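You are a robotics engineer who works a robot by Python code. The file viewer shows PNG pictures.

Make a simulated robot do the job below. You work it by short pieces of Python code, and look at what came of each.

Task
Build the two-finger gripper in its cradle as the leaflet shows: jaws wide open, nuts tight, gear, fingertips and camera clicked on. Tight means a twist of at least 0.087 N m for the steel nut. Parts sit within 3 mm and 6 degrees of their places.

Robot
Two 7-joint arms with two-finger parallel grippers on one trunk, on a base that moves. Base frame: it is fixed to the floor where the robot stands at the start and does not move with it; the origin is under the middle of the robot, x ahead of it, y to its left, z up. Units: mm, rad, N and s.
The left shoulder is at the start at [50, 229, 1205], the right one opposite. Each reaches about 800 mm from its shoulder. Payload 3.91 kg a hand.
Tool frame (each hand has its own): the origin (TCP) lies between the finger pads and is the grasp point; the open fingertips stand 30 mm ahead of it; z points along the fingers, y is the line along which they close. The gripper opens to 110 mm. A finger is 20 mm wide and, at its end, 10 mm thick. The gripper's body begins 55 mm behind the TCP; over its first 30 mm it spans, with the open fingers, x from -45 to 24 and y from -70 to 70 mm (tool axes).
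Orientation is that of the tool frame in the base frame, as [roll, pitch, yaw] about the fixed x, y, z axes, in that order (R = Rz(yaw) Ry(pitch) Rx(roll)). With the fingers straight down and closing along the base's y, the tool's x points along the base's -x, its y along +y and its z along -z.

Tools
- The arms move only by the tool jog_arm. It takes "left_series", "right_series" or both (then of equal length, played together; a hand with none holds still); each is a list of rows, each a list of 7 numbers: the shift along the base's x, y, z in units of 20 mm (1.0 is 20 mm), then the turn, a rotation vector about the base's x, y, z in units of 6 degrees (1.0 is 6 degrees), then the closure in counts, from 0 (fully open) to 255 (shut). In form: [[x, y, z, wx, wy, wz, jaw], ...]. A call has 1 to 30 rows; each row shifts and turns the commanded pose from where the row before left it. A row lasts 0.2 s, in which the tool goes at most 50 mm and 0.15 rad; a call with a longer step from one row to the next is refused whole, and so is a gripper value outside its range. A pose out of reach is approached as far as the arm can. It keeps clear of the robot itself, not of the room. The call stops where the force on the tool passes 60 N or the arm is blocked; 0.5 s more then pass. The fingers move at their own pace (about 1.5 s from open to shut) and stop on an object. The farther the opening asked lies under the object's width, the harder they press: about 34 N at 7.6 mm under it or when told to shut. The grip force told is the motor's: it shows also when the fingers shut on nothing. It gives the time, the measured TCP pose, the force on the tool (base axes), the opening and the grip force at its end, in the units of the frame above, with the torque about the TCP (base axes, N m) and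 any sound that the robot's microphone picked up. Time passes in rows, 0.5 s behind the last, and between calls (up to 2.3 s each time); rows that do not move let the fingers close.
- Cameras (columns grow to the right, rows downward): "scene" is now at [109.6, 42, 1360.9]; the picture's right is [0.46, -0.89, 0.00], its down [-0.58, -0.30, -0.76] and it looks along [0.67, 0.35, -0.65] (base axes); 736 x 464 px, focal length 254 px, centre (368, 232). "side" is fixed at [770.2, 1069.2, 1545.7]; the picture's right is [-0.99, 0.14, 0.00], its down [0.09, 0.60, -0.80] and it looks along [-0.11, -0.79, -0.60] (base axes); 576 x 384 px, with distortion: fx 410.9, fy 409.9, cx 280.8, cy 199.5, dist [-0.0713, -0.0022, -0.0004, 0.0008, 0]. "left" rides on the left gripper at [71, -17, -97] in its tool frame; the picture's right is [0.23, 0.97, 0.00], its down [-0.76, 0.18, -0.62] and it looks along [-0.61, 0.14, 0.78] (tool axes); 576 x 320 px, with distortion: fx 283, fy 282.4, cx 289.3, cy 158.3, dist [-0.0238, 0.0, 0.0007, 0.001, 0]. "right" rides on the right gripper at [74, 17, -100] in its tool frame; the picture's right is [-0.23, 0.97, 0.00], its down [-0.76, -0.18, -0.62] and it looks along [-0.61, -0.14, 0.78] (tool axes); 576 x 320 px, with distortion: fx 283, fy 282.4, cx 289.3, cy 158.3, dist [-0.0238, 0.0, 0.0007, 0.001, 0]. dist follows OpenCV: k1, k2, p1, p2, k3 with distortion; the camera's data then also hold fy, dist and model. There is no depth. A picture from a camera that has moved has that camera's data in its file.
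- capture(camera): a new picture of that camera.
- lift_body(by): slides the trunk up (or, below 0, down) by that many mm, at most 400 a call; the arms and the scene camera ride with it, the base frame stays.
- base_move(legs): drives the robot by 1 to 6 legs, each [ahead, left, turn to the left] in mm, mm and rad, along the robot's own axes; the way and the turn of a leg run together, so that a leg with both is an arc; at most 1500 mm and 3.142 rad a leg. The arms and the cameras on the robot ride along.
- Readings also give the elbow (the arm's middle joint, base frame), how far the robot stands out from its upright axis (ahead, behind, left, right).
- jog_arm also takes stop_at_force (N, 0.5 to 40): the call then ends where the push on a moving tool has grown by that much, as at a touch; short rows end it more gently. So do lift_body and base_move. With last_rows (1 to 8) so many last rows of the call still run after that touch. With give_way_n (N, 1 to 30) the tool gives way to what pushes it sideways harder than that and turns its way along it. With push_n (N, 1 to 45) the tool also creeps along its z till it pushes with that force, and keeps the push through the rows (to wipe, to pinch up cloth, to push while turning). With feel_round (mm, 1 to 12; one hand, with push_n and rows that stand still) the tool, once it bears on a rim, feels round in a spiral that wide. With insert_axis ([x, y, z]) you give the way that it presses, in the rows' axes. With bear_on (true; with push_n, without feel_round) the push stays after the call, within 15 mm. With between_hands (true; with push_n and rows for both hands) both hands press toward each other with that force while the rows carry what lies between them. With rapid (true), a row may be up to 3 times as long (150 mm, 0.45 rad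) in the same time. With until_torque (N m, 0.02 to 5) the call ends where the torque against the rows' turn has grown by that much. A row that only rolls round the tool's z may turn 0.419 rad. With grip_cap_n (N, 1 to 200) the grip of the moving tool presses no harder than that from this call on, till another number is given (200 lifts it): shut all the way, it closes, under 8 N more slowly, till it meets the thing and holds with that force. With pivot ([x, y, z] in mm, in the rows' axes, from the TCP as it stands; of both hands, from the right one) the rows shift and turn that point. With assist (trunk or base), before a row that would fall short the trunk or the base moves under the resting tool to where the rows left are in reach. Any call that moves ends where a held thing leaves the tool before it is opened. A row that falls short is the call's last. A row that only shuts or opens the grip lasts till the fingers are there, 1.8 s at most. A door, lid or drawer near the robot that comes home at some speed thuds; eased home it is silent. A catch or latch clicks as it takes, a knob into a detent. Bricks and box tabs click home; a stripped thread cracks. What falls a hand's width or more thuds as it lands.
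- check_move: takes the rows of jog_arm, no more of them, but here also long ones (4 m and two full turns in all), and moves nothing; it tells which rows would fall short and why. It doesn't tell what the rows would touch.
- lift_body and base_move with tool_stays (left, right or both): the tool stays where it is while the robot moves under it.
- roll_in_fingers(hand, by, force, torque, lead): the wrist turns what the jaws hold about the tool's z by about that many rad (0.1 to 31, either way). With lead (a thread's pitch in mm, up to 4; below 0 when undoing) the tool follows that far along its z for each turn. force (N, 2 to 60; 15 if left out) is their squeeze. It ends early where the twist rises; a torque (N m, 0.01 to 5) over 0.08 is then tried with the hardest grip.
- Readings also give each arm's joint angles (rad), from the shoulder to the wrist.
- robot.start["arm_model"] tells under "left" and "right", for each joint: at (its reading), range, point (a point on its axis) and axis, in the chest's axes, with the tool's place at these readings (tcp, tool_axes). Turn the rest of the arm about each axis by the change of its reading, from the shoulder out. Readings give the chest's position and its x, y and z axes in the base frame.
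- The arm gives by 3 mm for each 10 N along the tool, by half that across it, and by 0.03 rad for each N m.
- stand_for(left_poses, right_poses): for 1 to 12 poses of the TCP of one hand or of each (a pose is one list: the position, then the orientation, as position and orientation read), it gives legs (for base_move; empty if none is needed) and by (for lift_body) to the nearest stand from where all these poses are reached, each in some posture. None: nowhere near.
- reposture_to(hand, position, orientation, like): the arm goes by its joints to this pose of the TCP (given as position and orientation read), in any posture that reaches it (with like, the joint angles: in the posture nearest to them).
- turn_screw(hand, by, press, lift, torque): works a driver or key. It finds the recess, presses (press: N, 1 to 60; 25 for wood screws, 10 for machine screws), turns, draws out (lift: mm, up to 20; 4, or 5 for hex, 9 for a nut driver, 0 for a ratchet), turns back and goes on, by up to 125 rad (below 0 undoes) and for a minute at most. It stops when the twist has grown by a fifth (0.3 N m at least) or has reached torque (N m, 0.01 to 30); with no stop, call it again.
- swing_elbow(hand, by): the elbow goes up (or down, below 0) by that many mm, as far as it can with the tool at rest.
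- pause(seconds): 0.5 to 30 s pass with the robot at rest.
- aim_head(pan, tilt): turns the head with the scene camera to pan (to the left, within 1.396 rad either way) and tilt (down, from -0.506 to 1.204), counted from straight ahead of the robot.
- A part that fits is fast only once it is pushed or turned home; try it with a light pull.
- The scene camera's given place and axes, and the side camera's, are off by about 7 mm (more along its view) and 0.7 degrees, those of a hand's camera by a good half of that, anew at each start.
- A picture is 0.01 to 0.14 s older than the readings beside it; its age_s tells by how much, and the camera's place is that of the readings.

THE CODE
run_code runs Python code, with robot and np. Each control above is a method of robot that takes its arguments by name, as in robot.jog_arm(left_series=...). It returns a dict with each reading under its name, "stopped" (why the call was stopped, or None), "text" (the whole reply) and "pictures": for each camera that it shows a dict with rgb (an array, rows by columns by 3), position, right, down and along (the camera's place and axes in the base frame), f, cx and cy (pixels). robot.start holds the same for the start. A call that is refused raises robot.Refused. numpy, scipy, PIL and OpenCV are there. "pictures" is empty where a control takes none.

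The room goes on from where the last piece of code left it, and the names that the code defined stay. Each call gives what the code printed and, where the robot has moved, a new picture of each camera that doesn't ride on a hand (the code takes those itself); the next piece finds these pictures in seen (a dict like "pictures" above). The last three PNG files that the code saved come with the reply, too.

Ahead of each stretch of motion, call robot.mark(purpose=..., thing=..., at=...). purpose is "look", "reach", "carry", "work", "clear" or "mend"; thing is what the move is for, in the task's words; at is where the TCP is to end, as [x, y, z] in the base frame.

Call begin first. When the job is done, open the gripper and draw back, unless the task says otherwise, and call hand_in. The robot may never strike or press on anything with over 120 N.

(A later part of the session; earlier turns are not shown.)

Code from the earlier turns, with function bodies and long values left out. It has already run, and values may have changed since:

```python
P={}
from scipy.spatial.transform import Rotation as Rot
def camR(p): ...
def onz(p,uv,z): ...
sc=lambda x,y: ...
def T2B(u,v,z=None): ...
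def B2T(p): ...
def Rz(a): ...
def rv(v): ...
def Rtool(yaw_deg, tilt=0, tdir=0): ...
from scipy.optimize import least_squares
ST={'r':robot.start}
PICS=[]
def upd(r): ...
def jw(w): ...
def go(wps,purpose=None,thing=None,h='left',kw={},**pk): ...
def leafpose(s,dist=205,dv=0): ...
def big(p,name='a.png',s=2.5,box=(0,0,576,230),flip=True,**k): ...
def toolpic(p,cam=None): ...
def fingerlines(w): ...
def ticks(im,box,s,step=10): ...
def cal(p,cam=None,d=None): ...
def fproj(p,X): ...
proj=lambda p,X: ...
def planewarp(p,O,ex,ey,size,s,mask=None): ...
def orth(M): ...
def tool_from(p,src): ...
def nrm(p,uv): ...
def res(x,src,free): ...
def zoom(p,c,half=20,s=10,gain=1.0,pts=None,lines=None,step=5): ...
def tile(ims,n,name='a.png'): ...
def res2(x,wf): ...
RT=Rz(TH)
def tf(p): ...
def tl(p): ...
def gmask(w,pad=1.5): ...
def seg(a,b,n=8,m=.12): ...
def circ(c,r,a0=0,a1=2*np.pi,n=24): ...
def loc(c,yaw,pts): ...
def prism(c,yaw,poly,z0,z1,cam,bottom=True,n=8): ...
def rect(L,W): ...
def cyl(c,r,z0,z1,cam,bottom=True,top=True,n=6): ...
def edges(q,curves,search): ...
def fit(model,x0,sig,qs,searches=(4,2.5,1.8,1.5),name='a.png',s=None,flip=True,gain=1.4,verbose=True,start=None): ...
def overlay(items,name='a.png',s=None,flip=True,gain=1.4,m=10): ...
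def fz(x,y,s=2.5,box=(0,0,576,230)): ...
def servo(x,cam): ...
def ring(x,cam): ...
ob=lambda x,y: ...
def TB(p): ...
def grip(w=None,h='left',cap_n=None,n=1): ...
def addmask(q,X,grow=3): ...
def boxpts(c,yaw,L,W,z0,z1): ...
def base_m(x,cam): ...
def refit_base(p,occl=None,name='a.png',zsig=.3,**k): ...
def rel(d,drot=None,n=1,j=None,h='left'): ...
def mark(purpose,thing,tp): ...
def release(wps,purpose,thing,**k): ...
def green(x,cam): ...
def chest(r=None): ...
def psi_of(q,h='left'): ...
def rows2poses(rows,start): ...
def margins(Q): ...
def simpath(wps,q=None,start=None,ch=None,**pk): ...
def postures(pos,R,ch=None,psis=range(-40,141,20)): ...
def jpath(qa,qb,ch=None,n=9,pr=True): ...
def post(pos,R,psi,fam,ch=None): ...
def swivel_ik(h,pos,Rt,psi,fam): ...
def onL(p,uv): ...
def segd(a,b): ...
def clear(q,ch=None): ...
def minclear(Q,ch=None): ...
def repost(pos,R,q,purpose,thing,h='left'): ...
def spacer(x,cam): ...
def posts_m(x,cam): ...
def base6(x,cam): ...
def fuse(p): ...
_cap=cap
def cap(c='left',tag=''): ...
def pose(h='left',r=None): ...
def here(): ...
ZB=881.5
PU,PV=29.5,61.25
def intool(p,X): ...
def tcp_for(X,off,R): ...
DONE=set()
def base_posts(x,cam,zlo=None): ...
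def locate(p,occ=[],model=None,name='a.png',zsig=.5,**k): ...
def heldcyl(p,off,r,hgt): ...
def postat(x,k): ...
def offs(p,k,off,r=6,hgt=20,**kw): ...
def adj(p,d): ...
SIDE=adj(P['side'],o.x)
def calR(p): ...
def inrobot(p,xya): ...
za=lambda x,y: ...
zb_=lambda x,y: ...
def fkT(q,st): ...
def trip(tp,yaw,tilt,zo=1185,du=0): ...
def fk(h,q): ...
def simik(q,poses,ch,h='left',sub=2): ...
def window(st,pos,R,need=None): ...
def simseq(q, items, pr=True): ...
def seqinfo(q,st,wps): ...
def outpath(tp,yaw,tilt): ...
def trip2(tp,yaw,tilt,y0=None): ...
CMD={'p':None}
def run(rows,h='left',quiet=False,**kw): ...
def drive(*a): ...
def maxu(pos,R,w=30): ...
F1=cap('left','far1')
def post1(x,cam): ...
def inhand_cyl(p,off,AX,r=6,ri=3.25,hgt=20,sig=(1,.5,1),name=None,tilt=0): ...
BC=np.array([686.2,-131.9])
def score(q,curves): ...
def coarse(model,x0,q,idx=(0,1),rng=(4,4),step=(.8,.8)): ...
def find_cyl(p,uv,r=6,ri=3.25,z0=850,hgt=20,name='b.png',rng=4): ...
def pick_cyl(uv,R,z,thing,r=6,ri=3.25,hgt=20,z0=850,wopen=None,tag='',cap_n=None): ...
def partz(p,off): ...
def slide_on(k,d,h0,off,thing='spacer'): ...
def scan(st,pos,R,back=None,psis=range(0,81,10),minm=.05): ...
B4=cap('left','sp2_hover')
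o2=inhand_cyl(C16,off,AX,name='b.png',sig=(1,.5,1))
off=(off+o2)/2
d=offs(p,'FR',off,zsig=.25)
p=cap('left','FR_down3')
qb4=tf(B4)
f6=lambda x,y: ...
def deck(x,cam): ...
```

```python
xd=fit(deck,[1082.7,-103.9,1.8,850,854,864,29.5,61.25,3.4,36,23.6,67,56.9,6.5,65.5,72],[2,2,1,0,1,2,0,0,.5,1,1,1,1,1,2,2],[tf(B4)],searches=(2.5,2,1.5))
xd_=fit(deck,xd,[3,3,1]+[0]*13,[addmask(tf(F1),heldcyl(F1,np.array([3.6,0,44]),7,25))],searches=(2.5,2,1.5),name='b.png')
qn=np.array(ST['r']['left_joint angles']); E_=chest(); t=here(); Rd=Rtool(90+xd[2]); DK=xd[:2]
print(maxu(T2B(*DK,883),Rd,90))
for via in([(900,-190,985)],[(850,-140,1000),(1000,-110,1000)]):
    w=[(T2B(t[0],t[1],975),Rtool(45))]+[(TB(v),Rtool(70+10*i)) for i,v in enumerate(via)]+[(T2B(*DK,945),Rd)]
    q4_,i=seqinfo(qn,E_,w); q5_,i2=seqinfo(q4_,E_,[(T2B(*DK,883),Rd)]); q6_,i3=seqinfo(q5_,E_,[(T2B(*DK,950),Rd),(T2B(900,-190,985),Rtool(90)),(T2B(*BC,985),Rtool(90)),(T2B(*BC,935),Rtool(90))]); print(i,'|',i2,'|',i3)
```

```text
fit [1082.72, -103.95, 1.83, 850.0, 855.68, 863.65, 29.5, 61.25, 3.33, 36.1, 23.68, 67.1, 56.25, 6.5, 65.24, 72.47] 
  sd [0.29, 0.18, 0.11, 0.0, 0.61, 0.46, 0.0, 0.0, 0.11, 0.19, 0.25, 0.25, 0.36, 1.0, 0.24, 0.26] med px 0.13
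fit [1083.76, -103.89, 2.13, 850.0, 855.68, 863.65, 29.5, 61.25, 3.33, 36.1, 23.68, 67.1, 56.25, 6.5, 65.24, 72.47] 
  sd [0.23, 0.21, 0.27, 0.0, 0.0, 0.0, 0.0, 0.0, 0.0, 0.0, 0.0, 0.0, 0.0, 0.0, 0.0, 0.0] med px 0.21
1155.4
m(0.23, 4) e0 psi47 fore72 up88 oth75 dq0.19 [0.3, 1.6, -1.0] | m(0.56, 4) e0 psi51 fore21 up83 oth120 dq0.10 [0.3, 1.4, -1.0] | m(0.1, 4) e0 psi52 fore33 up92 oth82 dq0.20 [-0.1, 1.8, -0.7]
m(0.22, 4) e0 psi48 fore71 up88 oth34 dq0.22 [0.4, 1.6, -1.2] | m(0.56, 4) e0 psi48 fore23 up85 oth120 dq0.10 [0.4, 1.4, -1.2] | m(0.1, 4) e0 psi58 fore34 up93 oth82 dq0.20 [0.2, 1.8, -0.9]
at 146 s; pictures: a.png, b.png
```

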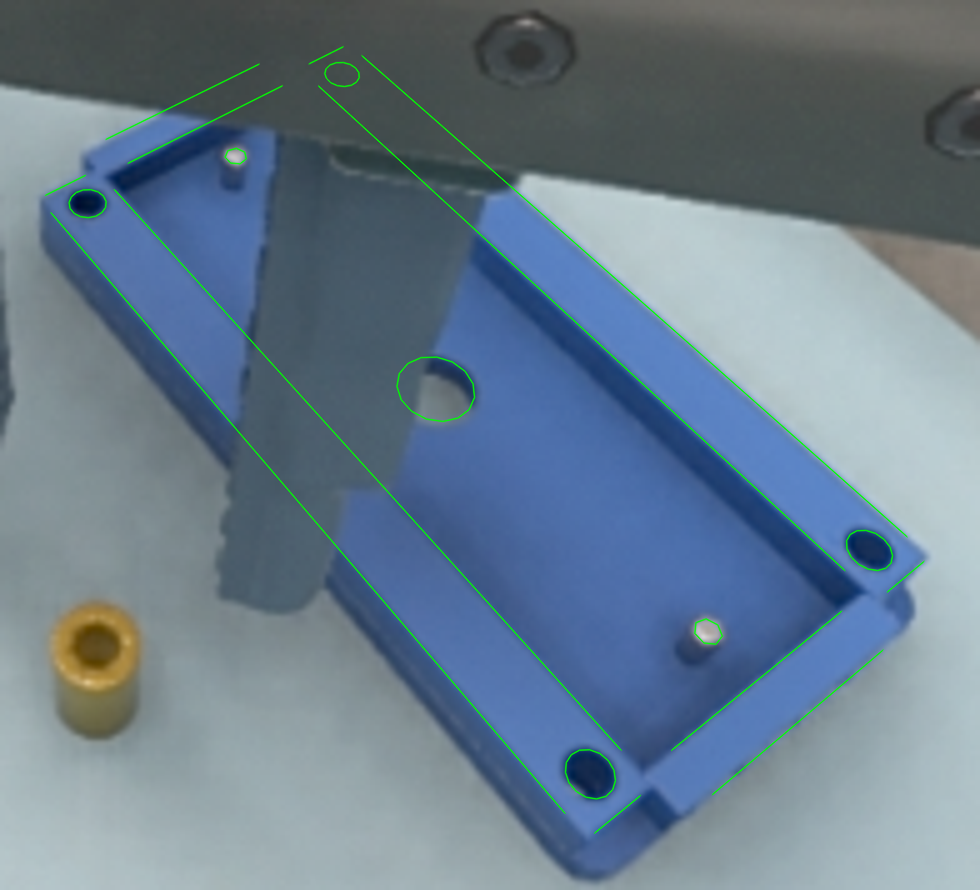

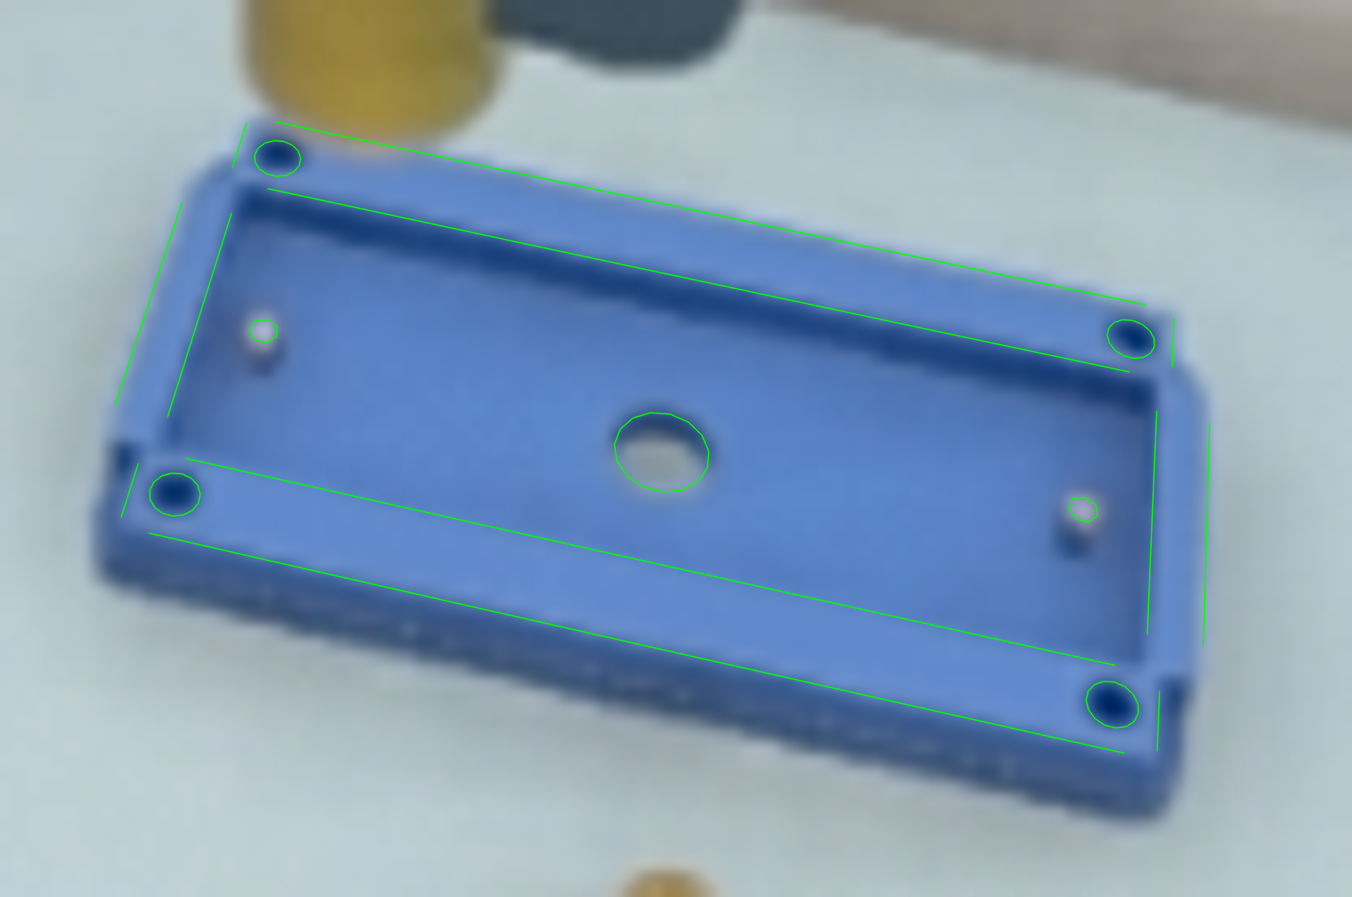

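```python
backd=[(T2B(*DK,950),Rd),(T2B(900,-190,980),Rtool(90)),(T2B(*BC,980),Rtool(90)),(T2B(*BC,935),Rtool(90))]
for via in([(850,-150,1060)],[(800,-140,1080),(1000,-110,1040)],[(900,-150,1000),(1060,-100,1040)],[(760,-120,1040),(950,-130,1000)],[(760,-120,985),(950,-130,960)],[(900,-260,985)],[(760,-110,1100),(1000,-130,1000)]):
    w=[(T2B(t[0],t[1],975),Rtool(45))]+[(TB(v),Rtool(70+10*i)) for i,v in enumerate(via)]+[(T2B(*DK,945),Rd)]
    q4_,i=seqinfo(qn,E_,w); q5_,i2=seqinfo(q4_,E_,[(T2B(*DK,883),Rd)]); q6_,i3=seqinfo(q5_,E_,backd); print(via,i,'|',i2,'|',i3)
scan(E_,T2B(*DK,883),Rd,backd,psis=range(10,51,5))
```

```text
[(850, -150, 1060)] m(0.21, 4) e0 psi48 fore71 up88 oth47 dq0.21 [0.4, 1.6, -1.2] | m(0.56, 4) e0 psi48 fore24 up85 oth120 dq0.10 [0.4, 1.4, -1.2] | m(0.11, 4) e0 psi59 fore35 up93 oth82 dq0.20 [0.2, 1.8, -1.0]
[(800, -140, 1080), (1000, -110, 1040)] m(0.19, 4) e0 psi49 fore71 up88 oth34 dq0.20 [0.5, 1.6, -1.2] | m(0.56, 4) e0 psi46 fore25 up86 oth120 dq0.10 [0.5, 1.4, -1.3] | m(0.11, 4) e0 psi60 fore35 up94 oth82 dq0.20 [0.3, 1.8, -1.0]
[(900, -150, 1000), (1060, -100, 1040)] m(0.23, 4) e0 psi48 fore72 up88 oth37 dq0.17 [0.4, 1.6, -1.1] | m(0.56, 4) e0 psi49 fore22 up84 oth120 dq0.10 [0.4, 1.4, -1.1] | m(0.11, 4) e0 psi57 fore34 up92 oth82 dq0.20 [0.1, 1.8, -0.8]
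[(760, -120, 1040), (950, -130, 1000)] m(0.16, 4) e0 psi49 fore71 up88 oth48 dq0.22 [0.5, 1.6, -1.2] | m(0.56, 4) e0 psi47 fore24 up86 oth120 dq0.10 [0.4, 1.4, -1.2] | m(0.11, 4) e0 psi59 fore35 up93 oth82 dq0.20 [0.3, 1.8, -1.0]
[(760, -120, 985), (950, -130, 960)] m(0.19, 4) e0 psi48 fore71 up88 oth48 dq0.21 [0.4, 1.6, -1.1] | m(0.56, 4) e0 psi49 fore23 up85 oth120 dq0.10 [0.4, 1.4, -1.2] | m(0.11, 4) e0 psi58 fore34 up93 oth82 dq0.20 [0.2, 1.8, -0.9]
[(900, -260, 985)] m(0.23, 4) e0 psi46 fore73 up88 oth98 dq0.15 [0.1, 1.6, -0.9] | m(0.56, 4) e0 psi54 fore18 up81 oth120 dq0.11 [0.2, 1.4, -0.9] | m(0.11, 4) e0 psi36 fore31 up90 oth82 dq0.27 [-0.5, 2.1, -0.5]
[(760, -110, 1100), (1000, -130, 1000)] m(0.12, 4) e0 psi49 fore71 up88 oth47 dq0.22 [0.5, 1.6, -1.2] | m(0.56, 4) e0 psi46 fore25 up86 oth120 dq0.10 [0.5, 1.4, -1.3] | m(0.11, 4) e0 psi60 fore35 up94 oth82 dq0.20 [0.3, 1.8, -1.0]
   fam1 psi15 [1.3, 1.4, -2.5, 0.6, -0.4, 1.0, -1.1] m0.08 fore42 | m(0.06, 3) e0 psi77 fore48 up105 oth82 dq0.41 [1.7, 1.8, -2.3]
   fam1 psi20 [1.2, 1.4, -2.3, 0.6, -0.5, 1.0, -1.1] m0.24 fore40 | m(0.11, 4) e0 psi74 fore45 up103 oth82 dq0.33 [1.5, 1.8, -2.1]
   fam1 psi25 [1.1, 1.4, -2.2, 0.6, -0.6, 1.0, -1.1] m0.40 fore37 | m(0.11, 4) e0 psi71 fore43 up101 oth82 dq0.26 [1.3, 1.7, -1.9]
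   fam1 psi30 [1.0, 1.4, -2.0, 0.6, -0.7, 1.0, -1.1] m0.56 fore34 | m(0.11, 4) e0 psi69 fore42 up100 oth82 dq0.21 [1.1, 1.7, -1.8]
   fam1 psi35 [0.8, 1.4, -1.8, 0.6, -0.7, 1.0, -1.1] m0.56 fore32 | m(0.11, 4) e0 psi67 fore40 up98 oth82 dq0.20 [0.9, 1.7, -1.6]
   fam1 psi40 [0.7, 1.4, -1.6, 0.6, -0.8, 1.0, -1.0] m0.56 fore29 | m(0.11, 4) e0 psi65 fore38 up97 oth82 dq0.20 [0.7, 1.7, -1.4]
   fam1 psi45 [0.6, 1.4, -1.4, 0.6, -0.9, 1.0, -1.0] m0.56 fore27 | m(0.11, 4) e0 psi63 fore37 up95 oth82 dq0.20 [0.5, 1.7, -1.2]
   fam1 psi50 [0.4, 1.4, -1.2, 0.6, -0.9, 1.1, -1.0] m0.56 fore24 | m(0.11, 4) e0 psi60 fore35 up94 oth82 dq0.20 [0.3, 1.8, -1.0]
at 146 s; pictures: none, as the robot has not moved
```

```python
qd=post(T2B(*DK,883),Rd,25,1); qh,i=seqinfo(qd,E_,[(T2B(*DK,940),Rd)]); print(qh.round(2).tolist(),i)
w=[(T2B(t[0],t[1],980),Rtool(45),jw(24)),(T2B(880,-180,1000),Rtool(75),jw(92))]
qv,i=seqinfo(qn,E_,w); print(qv.round(2).tolist(),i)
jpath(qv,qh); print(minclear([qv*(1-s)+qh*s for s in np.linspace(0,1,12)]))
```

```text
[1.37, 1.61, -2.04, 0.78, -1.05, 1.12, -0.92] m(0.41, 3) e0 psi53 fore44 up102 oth115 dq0.24 [1.4, 1.6, -2.0]
[0.25, 1.97, -0.88, 1.78, -1.24, 0.92, -0.39] m(0.22, 4) e0 psi50 fore91 up88 oth112 dq0.14 [0.2, 2.0, -0.9]
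[[ 880. -180. 1000.  830.   59. 1366.    0.]
 [ 918. -168.  991.  835.   70. 1349.    1.]
 [ 951. -153.  980.  839.   77. 1330.    1.]
 [ 978. -140.  967.  842.   79. 1312.    2.]
 [1002. -127.  954.  845.   78. 1295.    2.]
 [1023. -117.  943.  847.   73. 1280.    2.]
 [1043. -110.  936.  848.   64. 1267.    2.]
 [1062. -106.  934.  848.   53. 1257.    1.]
 [1083. -104.  940.  848.   41. 1251.    0.]]
{'fore': 58, 'upper': 114, 'wrist': 99, 'body': 67, 'cam': 189, 'tips': 146}
at 146 s; pictures: none, as the robot has not moved
```

```python
mark('clear','spacer',(t[0],t[1],980)); grip(20)
w=[(T2B(t[0],t[1],985),Rtool(45),jw(24)),(T2B(880,-180,1000),Rtool(75),jw(88))]
go(w,'reach','blue deck',blend=25)
F2=cap('left','cover_view'); big(F2,'c.png')
repost(T2B(*DK,940),Rd,qh,'reach','blue deck'); CMD['p']=None
B5=cap('left','deck_hover'); big(B5,'b.png')
xd2=fit(deck,xd,[2,2,1,0,1,1,0,0,.2,.5,.5,.5,.5,.5,.5,.5],[tf(B5)],searches=(3,2,1.5))
print(seqinfo(ST['r']['left_joint angles'],chest(),[(T2B(*DK,883),Rd)])[1])
```

```text
t=147.4 stop=None T=[ 658.1 -192.5  920.7] F=[-1.0, 0.5, 0.0] M=[0.0, 0.03, -0.03] w=20.0 g=0.1 q=[0.08, 1.422, -0.597, 2.229, -2.026, 1.267, -0.031] elbT=[ 843.9   23.5 1207.5] chest=[280.4, 160.8, 1260.6]
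  >> left joints allow a turn about the tool's z of: [2.967, -3.491]
  >> stops so far: 1
   read-cmd [1.26, -0.1, 0.43]
t=149.8 stop=None T=[ 881.7 -177.   996.4] F=[0.6, -0.6, 0.7] M=[-0.01, 0.01, 0.01] w=87.7 g=0.1 q=[0.236, 1.957, -0.887, 1.765, -1.236, 0.923, -0.387] elbT=[ 831.4   61.8 1363.1] chest=[280.5, 160.9, 1260.6]
  >> left joints allow a turn about the tool's z of: [2.618, -4.538]
  >> stops so far: 1
   read-cmd [2.99, 2.88, -3.17]
   err [1.74, 2.98, -3.6] [0.25, 0.72, 1.23]
t=152.7 stop=None T=[1083.7 -103.2  940.2] F=[-0.5, -0.6, 0.2] M=[-0.01, 0.02, -0.01] w=87.7 g=0.1 q=[1.204, 1.597, -1.895, 0.763, -1.023, 1.127, -0.932] elbT=[ 846.1   36.7 1250.8] chest=[279.5, 160.8, 1260.2]
  >> stops so far: 1
fit [1082.58, -103.99, 1.85, 850.0, 855.87, 864.42, 29.5, 61.25, 3.28, 36.04, 23.8, 67.23, 56.56, 7.0, 65.14, 72.16] 
  sd [0.12, 0.41, 0.12, 0.0, 0.93, 0.58, 0.0, 0.0, 0.12, 0.18, 0.17, 0.33, 0.6, 0.17, 0.31, 0.37] med px 0.16
m(0.53, 3) e0 psi33 fore34 up93 oth122 dq0.20 [1.0, 1.4, -2.0]
at 153 s; pictures: scene, side, c.png, b.png, a.png
```

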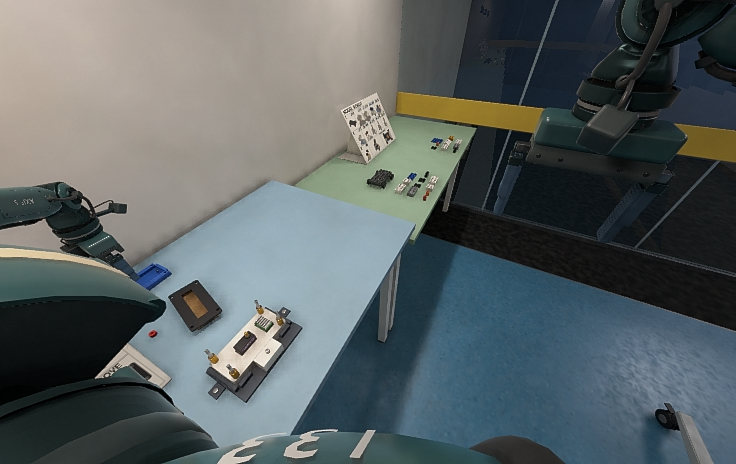

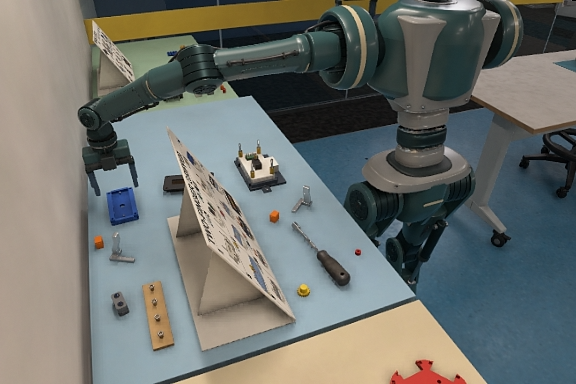

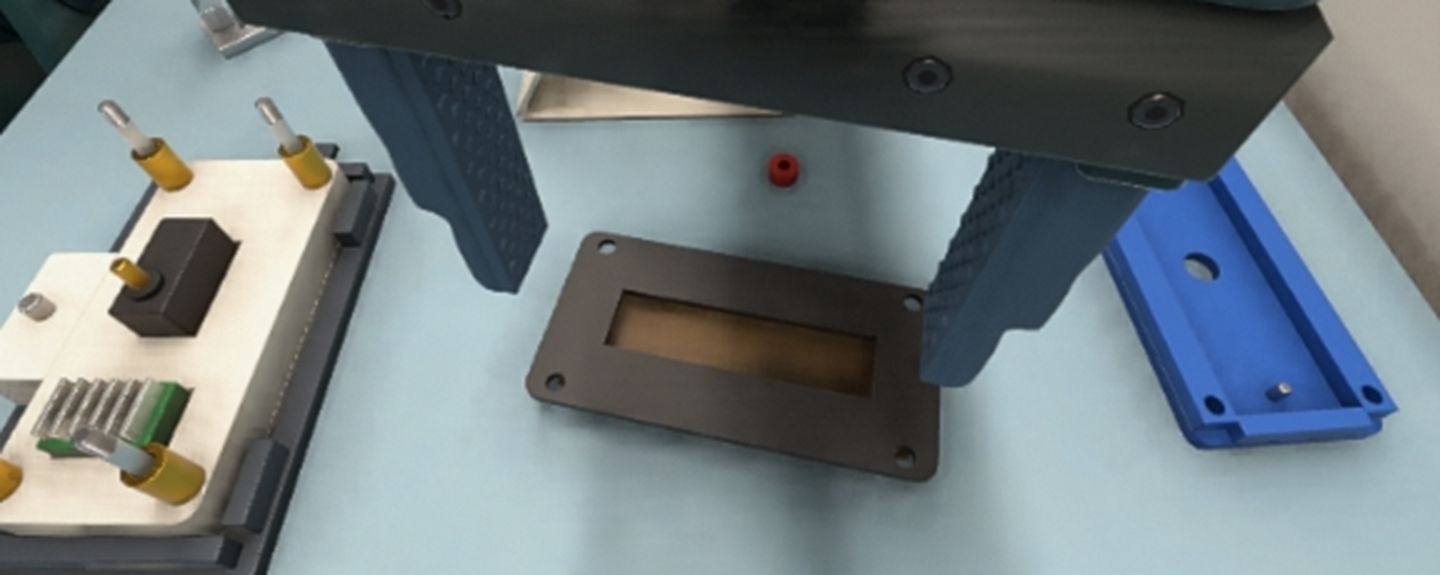

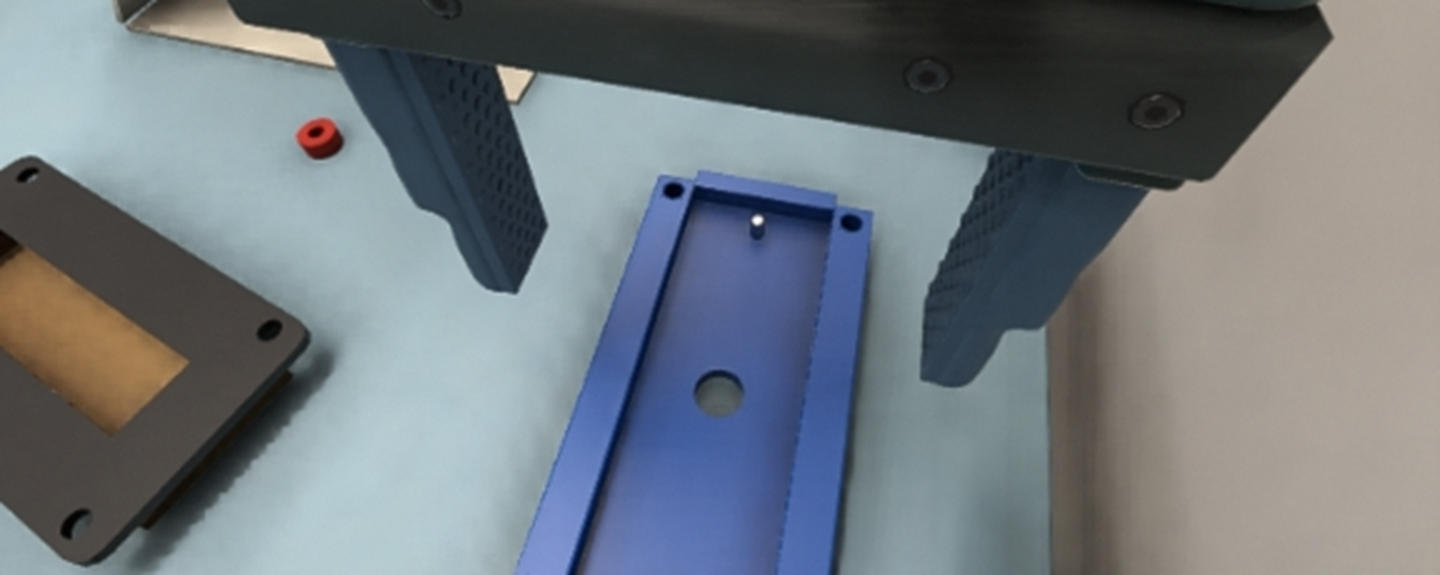

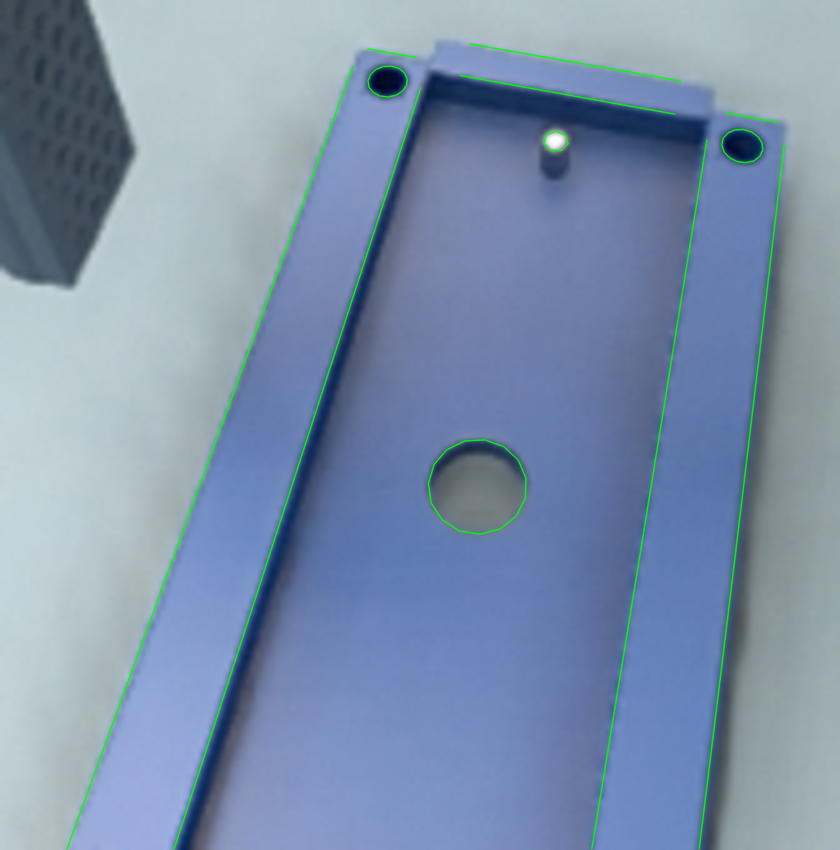

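```python
DK=xd2[:2]
go([(T2B(*DK,900),Rd,jw(86)),(T2B(*DK,883.3),Rd,jw(84))],'reach','blue deck',vmax=16,blend=8)
G7=cap('left','deck_pre'); x=fit(deck,xd2,[2,2,1]+[0]*13,[tf(G7)],searches=(3,2,1.5),name=None); o=intool(G7,(x[0],x[1],850)); print(o,{k:round(v) for k,v in clear(ST['r']['left_joint angles']).items()})
grip()
G8=cap('left','deck_held'); x=fit(deck,x,[2,2,1,0,0,0]+[0]*10,[tf(G8)],searches=(3,2,1.5)); off=intool(G8,(x[0],x[1],850)); print(off)
RP=G8['tool'][1].T@RT@Rz(np.radians(x[2]))
```

```text
t=154.5 stop=None T=[1082.5 -104.1  882.5] F=[-0.3, 0.4, -0.9] M=[0.0, 0.0, -0.04] w=85.0 g=0.1 q=[0.977, 1.438, -2.002, 0.593, -0.665, 0.998, -1.082] elbT=[ 842.9    1.4 1218.8] chest=[279.5, 160.8, 1260.2]
  >> left joints allow a turn about the tool's z of: [1.92, -4.014]
  >> stops so far: 1
   read-cmd [-0.1, -0.1, -0.8]
   err [-0.1, -0.1, -0.8] [-0.06, -0.23, -0.31]
fit [1081.82, -104.62, 1.79, 850.0, 855.87, 864.42, 29.5, 61.25, 3.28, 36.04, 23.8, 67.23, 56.56, 7.0, 65.14, 72.16] 
  sd [0.09, 0.16, 0.13, 0.0, 0.0, 0.0, 0.0, 0.0, 0.0, 0.0, 0.0, 0.0, 0.0, 0.0, 0.0, 0.0] med px 0.2
[ 0.9  0.8 32.2] {'fore': 34, 'upper': 93, 'wrist': 146, 'body': 142, 'cam': 242, 'tips': 246}
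t=155.5 stop=None T=[1082.6 -103.9  882.6] F=[0.4, -0.2, 0.1] M=[0.04, 0.07, 0.0] w=71.8 g=33.3 q=[0.976, 1.438, -2.002, 0.593, -0.665, 0.998, -1.082] elbT=[ 842.9    1.4 1218.8] chest=[279.4, 160.8, 1260.3]
  >> left joints allow a turn about the tool's z of: [1.92, -4.014]
  >> stops so far: 1
   read-cmd [0.05, 0.08, -0.7]
fit [1082.86, -104.61, 1.55, 850.0, 855.87, 864.42, 29.5, 61.25, 3.28, 36.04, 23.8, 67.23, 56.56, 7.0, 65.14, 72.16] 
  sd [0.08, 0.16, 0.12, 0.0, 0.0, 0.0, 0.0, 0.0, 0.0, 0.0, 0.0, 0.0, 0.0, 0.0, 0.0, 0.0] med px 0.19
[ 1.1 -0.1 32.3]
at 156 s; pictures: scene, side, a.png
```

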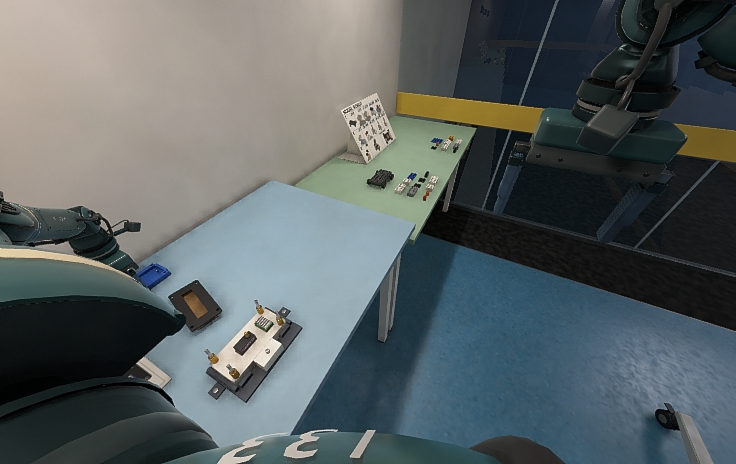

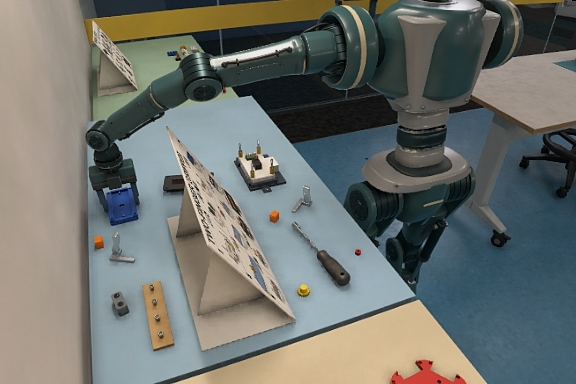

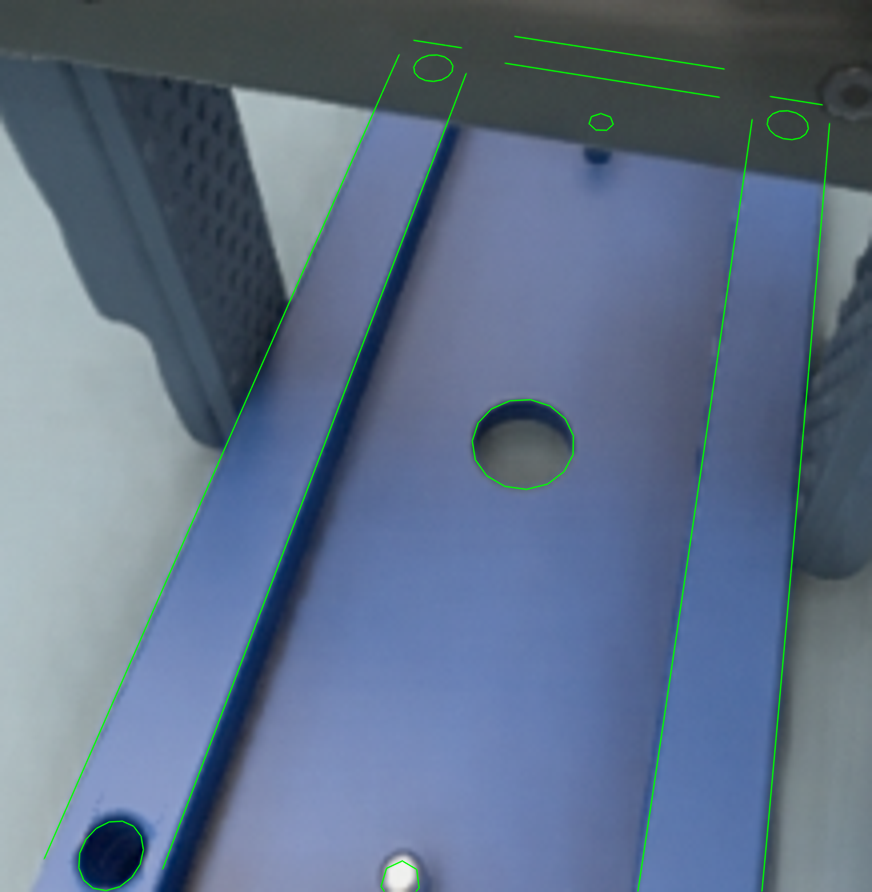

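```python
def outline(g,u,v,z,yaw,cam):
    hw,hl,bu,bv,pu_,pr,ph=g; L_=lambda p:loc((u,v),yaw,p)
    out=[seg(L_([-bu,-bv,z]),L_([-bu,bv,z]),12),seg(L_([-bu,bv,z]),L_([-hw,bv,z]),8),seg(L_([-bu,-bv,z]),L_([-hw,-bv,z]),8),
         seg(L_([-hw,bv,z]),L_([-hw,hl-6,z]),8),seg(L_([-hw,-bv,z]),L_([-hw,-hl+6,z]),8),seg(L_([hw,-hl+6,z]),L_([hw,hl-6,z]),16),
         seg(L_([-hw+6,hl,z]),L_([hw-6,hl,z]),10),seg(L_([-hw+6,-hl,z]),L_([hw-6,-hl,z]),10)]
    return out+cyl(L_([-pu_,0,0]),pr,z,z+ph,cam,top='far',n=3)
byt={p['tag']:p for p in PICS}
G=[]
for tag,done,occ in[('cradle3',set(),'servo'),('sp1_hover',set(),'sp'),('sp2_over',{'FL','BL','BR'},'sp'),('FR_down2',{'FL','BL','BR'},'sp'),('after_sp1',{'FL'},None)]:
    p=byt[tag]; q=tf(p); t=B2T(p['tool'][0]); DONE_=DONE; DONE=done
    if occ=='servo': addmask(q,boxpts(t,90,40,20,882,t[2]-18))
    if occ=='sp': addmask(q,heldcyl(p,np.array([1,0,39]),7,20))
    m=lambda x,cam: base_posts(x[:4],cam)+outline(x[4:],*x[:4],cam)
    x0=fit(base_posts,[*BC,ZB,0],[2,2,.3,.2],[q],name=None,verbose=False)
    x=fit(m,[*x0,36.3,72.3,64,26,50,3.9,6],[.5,.5,.3,.1,1,1,2,2,2,.3,2],[q],name='a.png' if tag=='sp2_over' else ('b.png' if tag=='cradle3' else None),searches=(4,3,2,1.5)); G.append(x[4:]); DONE=DONE_
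```

```text
fit [685.75, -131.9, 881.34, 0.23, 36.15, 72.24, 63.76, 25.75, 51.26, 3.93, 6.58] 
  sd [0.08, 0.07, 0.23, 0.06, 0.14, 0.18, 0.32, 0.33, 0.39, 0.18, 0.72] med px 0.11
fit [685.26, -132.36, 881.08, 0.02, 36.22, 72.26, 63.82, 25.94, 51.14, 3.9, 6.32] 
  sd [0.1, 0.12, 0.25, 0.07, 0.16, 0.19, 0.32, 0.25, 0.24, 0.15, 0.7] med px 0.1
fit [686.31, -131.07, 880.92, -0.17, 36.07, 72.42, 64.53, 26.15, 51.03, 3.87, 5.23] 
  sd [0.2, 0.23, 0.53, 0.08, 0.23, 0.26, 0.28, 0.22, 0.26, 0.16, 0.81] med px 0.2
fit [686.12, -130.84, 881.4, 0.08, 36.06, 72.57, 64.6, 26.15, 50.99, 3.87, 5.54] 
  sd [0.15, 0.16, 0.28, 0.08, 0.25, 0.26, 0.26, 0.21, 0.22, 0.14, 0.71] med px 0.19
fit [685.92, -132.12, 881.37, -0.12, 36.26, 72.1, 63.64, 25.91, 50.97, 3.9, 6.82] 
  sd [0.11, 0.12, 0.26, 0.07, 0.23, 0.2, 0.32, 0.21, 0.28, 0.17, 0.93] med px 0.16
at 156 s; pictures: b.png, a.png
```

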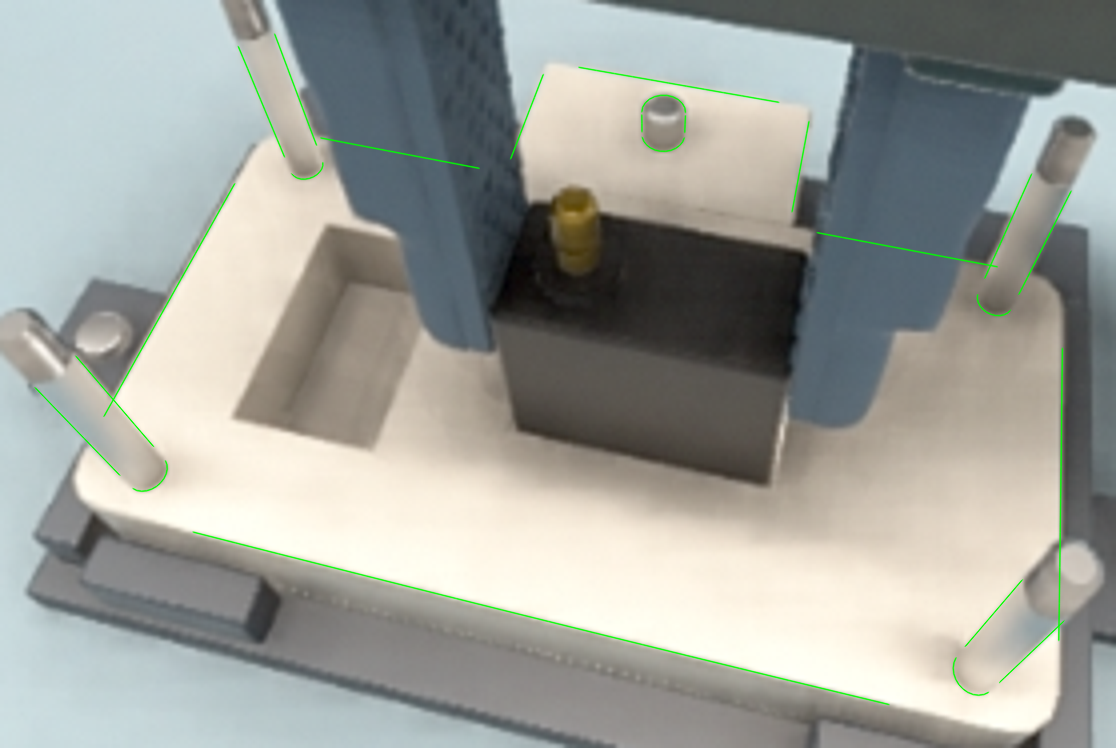

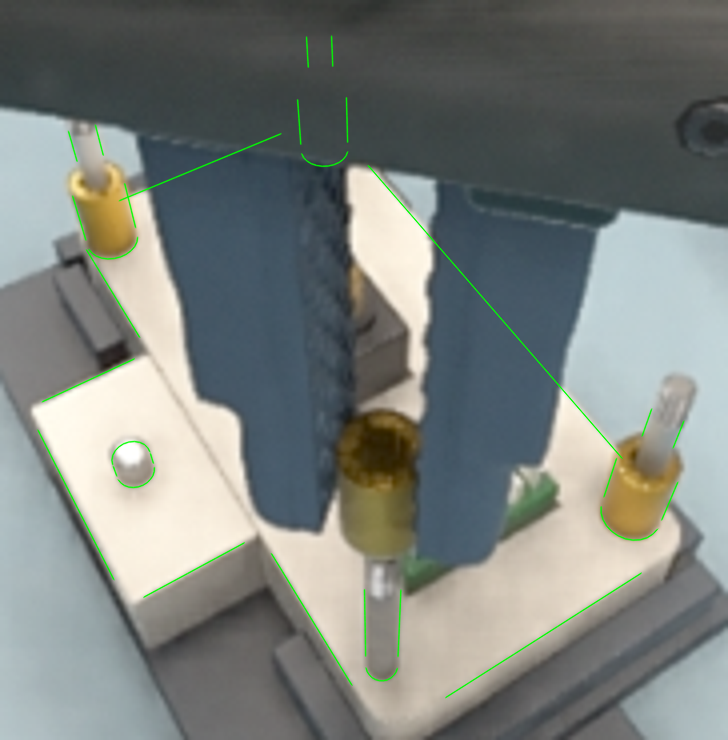

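```python
GO=np.array([36.2,72.3,64.1,26.,51.05,3.9,6.])
def capavg(c,n=6,tag=''):
    ps=[_cap(c,tag) for _ in range(1)]; acc=[ps[0]['rgb'].astype('f4')]
    for _ in range(n-1): acc.append(robot.capture(camera=c)['pictures'][c]['rgb'].astype('f4'))
    p=ps[0]; p['rgb']=np.mean(acc,0).round().astype('u1'); return p
H2=capavg('scene',tag='head_base')
def base_full(x,cam): return base_posts(x[:4],cam)+outline(GO,*x[:4],cam)
BC=np.array([686.1,-131.3]); BY=0.
qh_=tf(H2); x=coarse(base_full,[*BC,ZB,0],qh_,rng=(12,12),step=(1.5,1.5))
xh=fit(base_full,x,[5,5,5,1],[qh_],searches=(2,1.5,1.2)); print(qh_['position'])
```

```text
fit [691.11, -124.9, 891.85, 0.27] 
  sd [0.72, 0.23, 1.18, 0.17] med px 0.1
[ 350.7  -14.6 1416.1]
at 156 s; pictures: a.png
```

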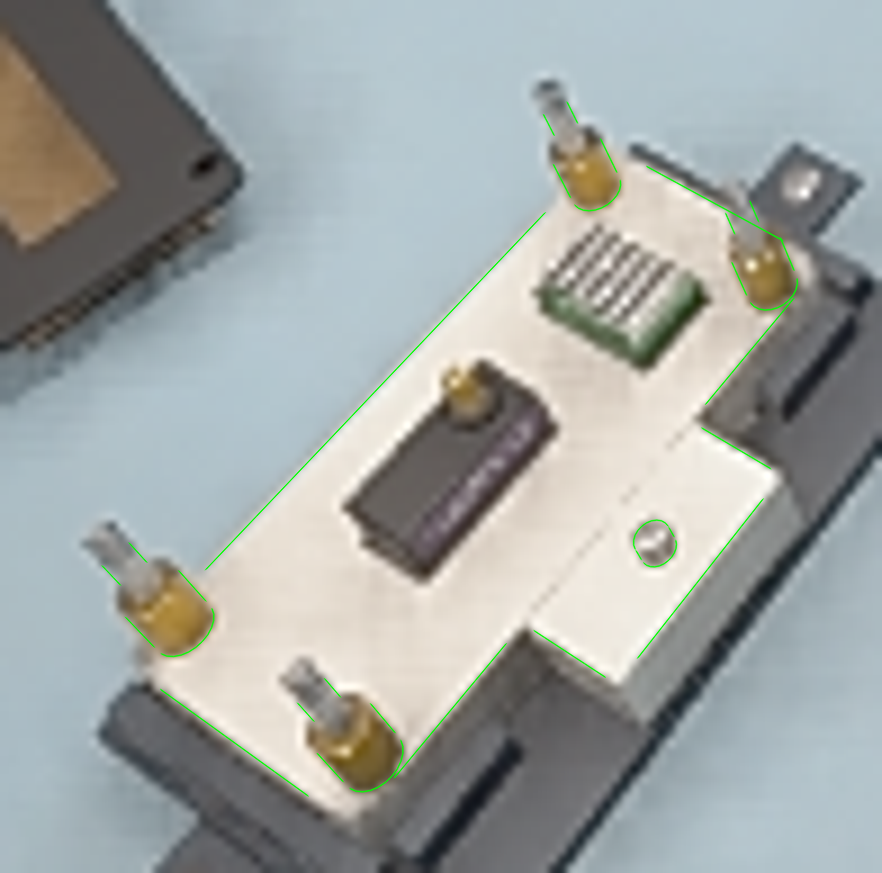

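```python
HP=[((929.1,410.1,1115.8),(210,90)),((931.5,-9.4,1115.4),(877,140)),((780.2,410.3,855),(178,555)),((782.8,-11,854.9),(792,642)),((567.4,282.7,854),(221,797)),((911.9,-47.7,854),(859,545)),((639.2,-16.2,860),(783,795)),((1007.1,-117.7,860),(962,480)),((559.6,190,901),(370,775)),((1082.6,-104,855),(944,436)),((714.7,-70.7,926),(912,636)),((715.1,-193.2,926),(1153,666)),((656.1,-193.3,926),(1168,739))]
XH=np.array([TB(k[0]) for k in HP]); UH=np.array([sc(*k[1]) for k in HP])
Xv=loc(BC,0,[[i*PU,j*PV,z] for i in(-1,1) for j in(-1,1) for z in(ZB,ZB+30)]); Uv=proj(qh_,loc(xh[:2],xh[3],[[i*PU,j*PV,z] for i in(-1,1) for j in(-1,1) for z in(xh[2],xh[2]+30)])); Xv=np.array([TB(k) for k in Xv])
def mnt(p,d,e=np.zeros(6)):
    q=dict(p); R=orth(camR(p)); q['position']=np.array(p['position'])+R@d[:3]+e[:3]; q['right'],q['down'],q['along']=(rv(e[3:]*.001)@R@rv(d[3:6]*.001)).T; return q
f=lambda d:np.r_[(proj(mnt(P['scene'],d,d[6:12]),XH)-UH).ravel()/.5,(proj(mnt(H2,d,d[12:]),Xv)-Uv).ravel()/.25,d[:3]/10,d[3:6]/12,d[6:9]/.7,d[9:12]/2,d[12:15]/.7,d[15:]/2]
o=least_squares(f,np.zeros(18),loss='soft_l1'); print(o.x.round(1),np.sqrt(np.diag(np.linalg.inv(o.jac.T@o.jac)))[:6].round(1)); print((o.fun[:26]*.5).round(1))
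HM=o.x[:6]
def calR(p):
    if p.get('cam')=='scene': return mnt(p,HM)
    q=dict(p)
    if p.get('cam')=='side':
        for k in('position','right','down','along'): q[k]=SIDE[k]
    return q
xh=fit(base_full,coarse(base_full,[*BC,ZB,0],tf(H2),step=(1,1)),[5,5,.7,1],[tf(H2)],searches=(2,1.5,1.2),name=None)
Rp=Rtool(90)
for zc in(975,):
    w=[(T2B(*DK,950),Rd),(T2B(900,-170,985),Rp),(T2B(BC[0]+50,BC[1]-1,zc),Rp)]
    q_,i=seqinfo(ST['r']['left_joint angles'],chest(),w); print(i); print(seqinfo(q_,chest(),[(T2B(BC[0],BC[1]-1,zc-5),Rp),(T2B(BC[0],BC[1]-1,934),Rp)])[1])
```

```text
[ 8.1  6.1 10.  -1.  -1.2  3.9  0.   0.1 -0.1  0.7  0.2  0.7 -0.2 -0.   0.  -0.3  0.6 -0.8] [2.2 2.  1.2 3.  3.2 2.2]
[-0.1  0.1  0.  -0.2 -0.2 -0.1  0.   0.5  0.3  0.1  0.2 -0.3 -0.2  0.1  0.3  0.1  0.3 -0.2 -0.4 -0.   0.1 -0.7 -0.3  0.2 -0.2  0.2]
fit [686.85, -131.01, 881.48, 0.14] 
  sd [0.42, 0.17, 0.6, 0.17] med px 0.1
m(0.2, 4) e0 psi72 fore41 up100 oth74 dq0.22 [1.2, 1.9, -1.7]
m(0.11, 4) e0 psi69 fore132 up132 oth97 dq0.10 [1.1, 1.7, -1.8]
at 156 s; pictures: none, as the robot has not moved
```

```python
def Rfor(yaw,RP): return RT@Rz(np.radians(yaw))@RP.T
Rp=Rfor(0,RP)
w=[(T2B(DK[0]-5,DK[1]-5,950),Rd),(T2B(900,-175,985),Rp),(tcp_for((BC[0]+50,BC[1],945),off,Rp),Rp)]
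go(w,'carry','blue deck',blend=40,vmax=34)
C17=cap('left','deck_off'); big(C17,'c.png')
def part6(model,xm,p,off,RP,sig=(1,1,1,.7,.7,.5),name='b.png',q=None,**k):
    # refit a held part in 6 DoF; the model is built at the origin with z0=850
    t,R=p['tool']; c=B2T(t+R@off); Rw=RT.T@R@RP
    def m(x,cam):
        Rr=rv(np.radians(x[3:6]))@Rw; cs=model(xm,Rr.T@(cam-x[:3])+[0,0,850])
        return [(k_-[0,0,850])@Rr.T+x[:3] for k_ in cs]
    x=fit(m,[*c,0,0,0],sig,[q or tf(p)],name=name,verbose=False,**k); Rr=rv(np.radians(x[3:6]))@Rw
    print('held part moved',(x[:3]-c).round(2).tolist(),x[3:].round(2).tolist(),'-> at',x[:3].round(2).tolist(),'tilt/yaw',np.degrees(Rot.from_matrix(Rr).as_rotvec()).round(2).tolist())
    return intool(p,x[:3]),R.T@RT@Rr
xdm=np.r_[0,0,0,xd2[3:]]; xdm[4]=855.5; xdm[5]=864
o2,RP2=part6(deck,xdm,C17,off,RP,searches=(3,2,1.5)); o2g,RP2g=part6(deck,xdm,G8,off,RP,name=None)
def heldbox(p,off,RP,L,W,h0,h1):
    t,R=p['tool']; return B2T(t+(off+boxpts((0,0),0,L,W,h0,h1)@RP.T)@R.T)
x=locate(C17,[heldbox(C17,o2,RP2,73,146,0,14)],model=base_full,zsig=.4)
```

```text
t=158.9 stop=None T=[ 735.6 -131.9  978. ] F=[0.2, 1.0, -1.9] M=[0.01, 0.04, 0.01] w=71.8 g=33.8 q=[1.225, 1.908, -1.681, 2.323, -1.803, 1.18, 0.459] elbT=[ 838.5  123.6 1287. ] chest=[279.9, 161.3, 1261.8]
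  >> left joints allow a turn about the tool's z of: [3.491, -2.443]
  >> stops so far: 1
   read-cmd [-0.22, -1.18, -0.3]
   err [-0.27, -1.72, 0.72] [0.09, -0.09, 0.24]
held part moved [-0.0, 0.15, -0.01] [0.1, 0.46, -0.04] -> at [735.31, -131.81, 945.68] tilt/yaw [0.16, 0.3, 0.25]
held part moved [-0.38, 0.47, -0.56] [0.03, 1.52, -0.06] -> at [1082.48, -104.14, 849.44] tilt/yaw [0.05, 1.52, 1.48]
fit [684.94, -131.08, 879.46, 0.05] 
  sd [0.4, 0.21, 0.71, 0.15] med px 0.2
at 159 s; pictures: scene, side, c.png, b.png, a.png
```

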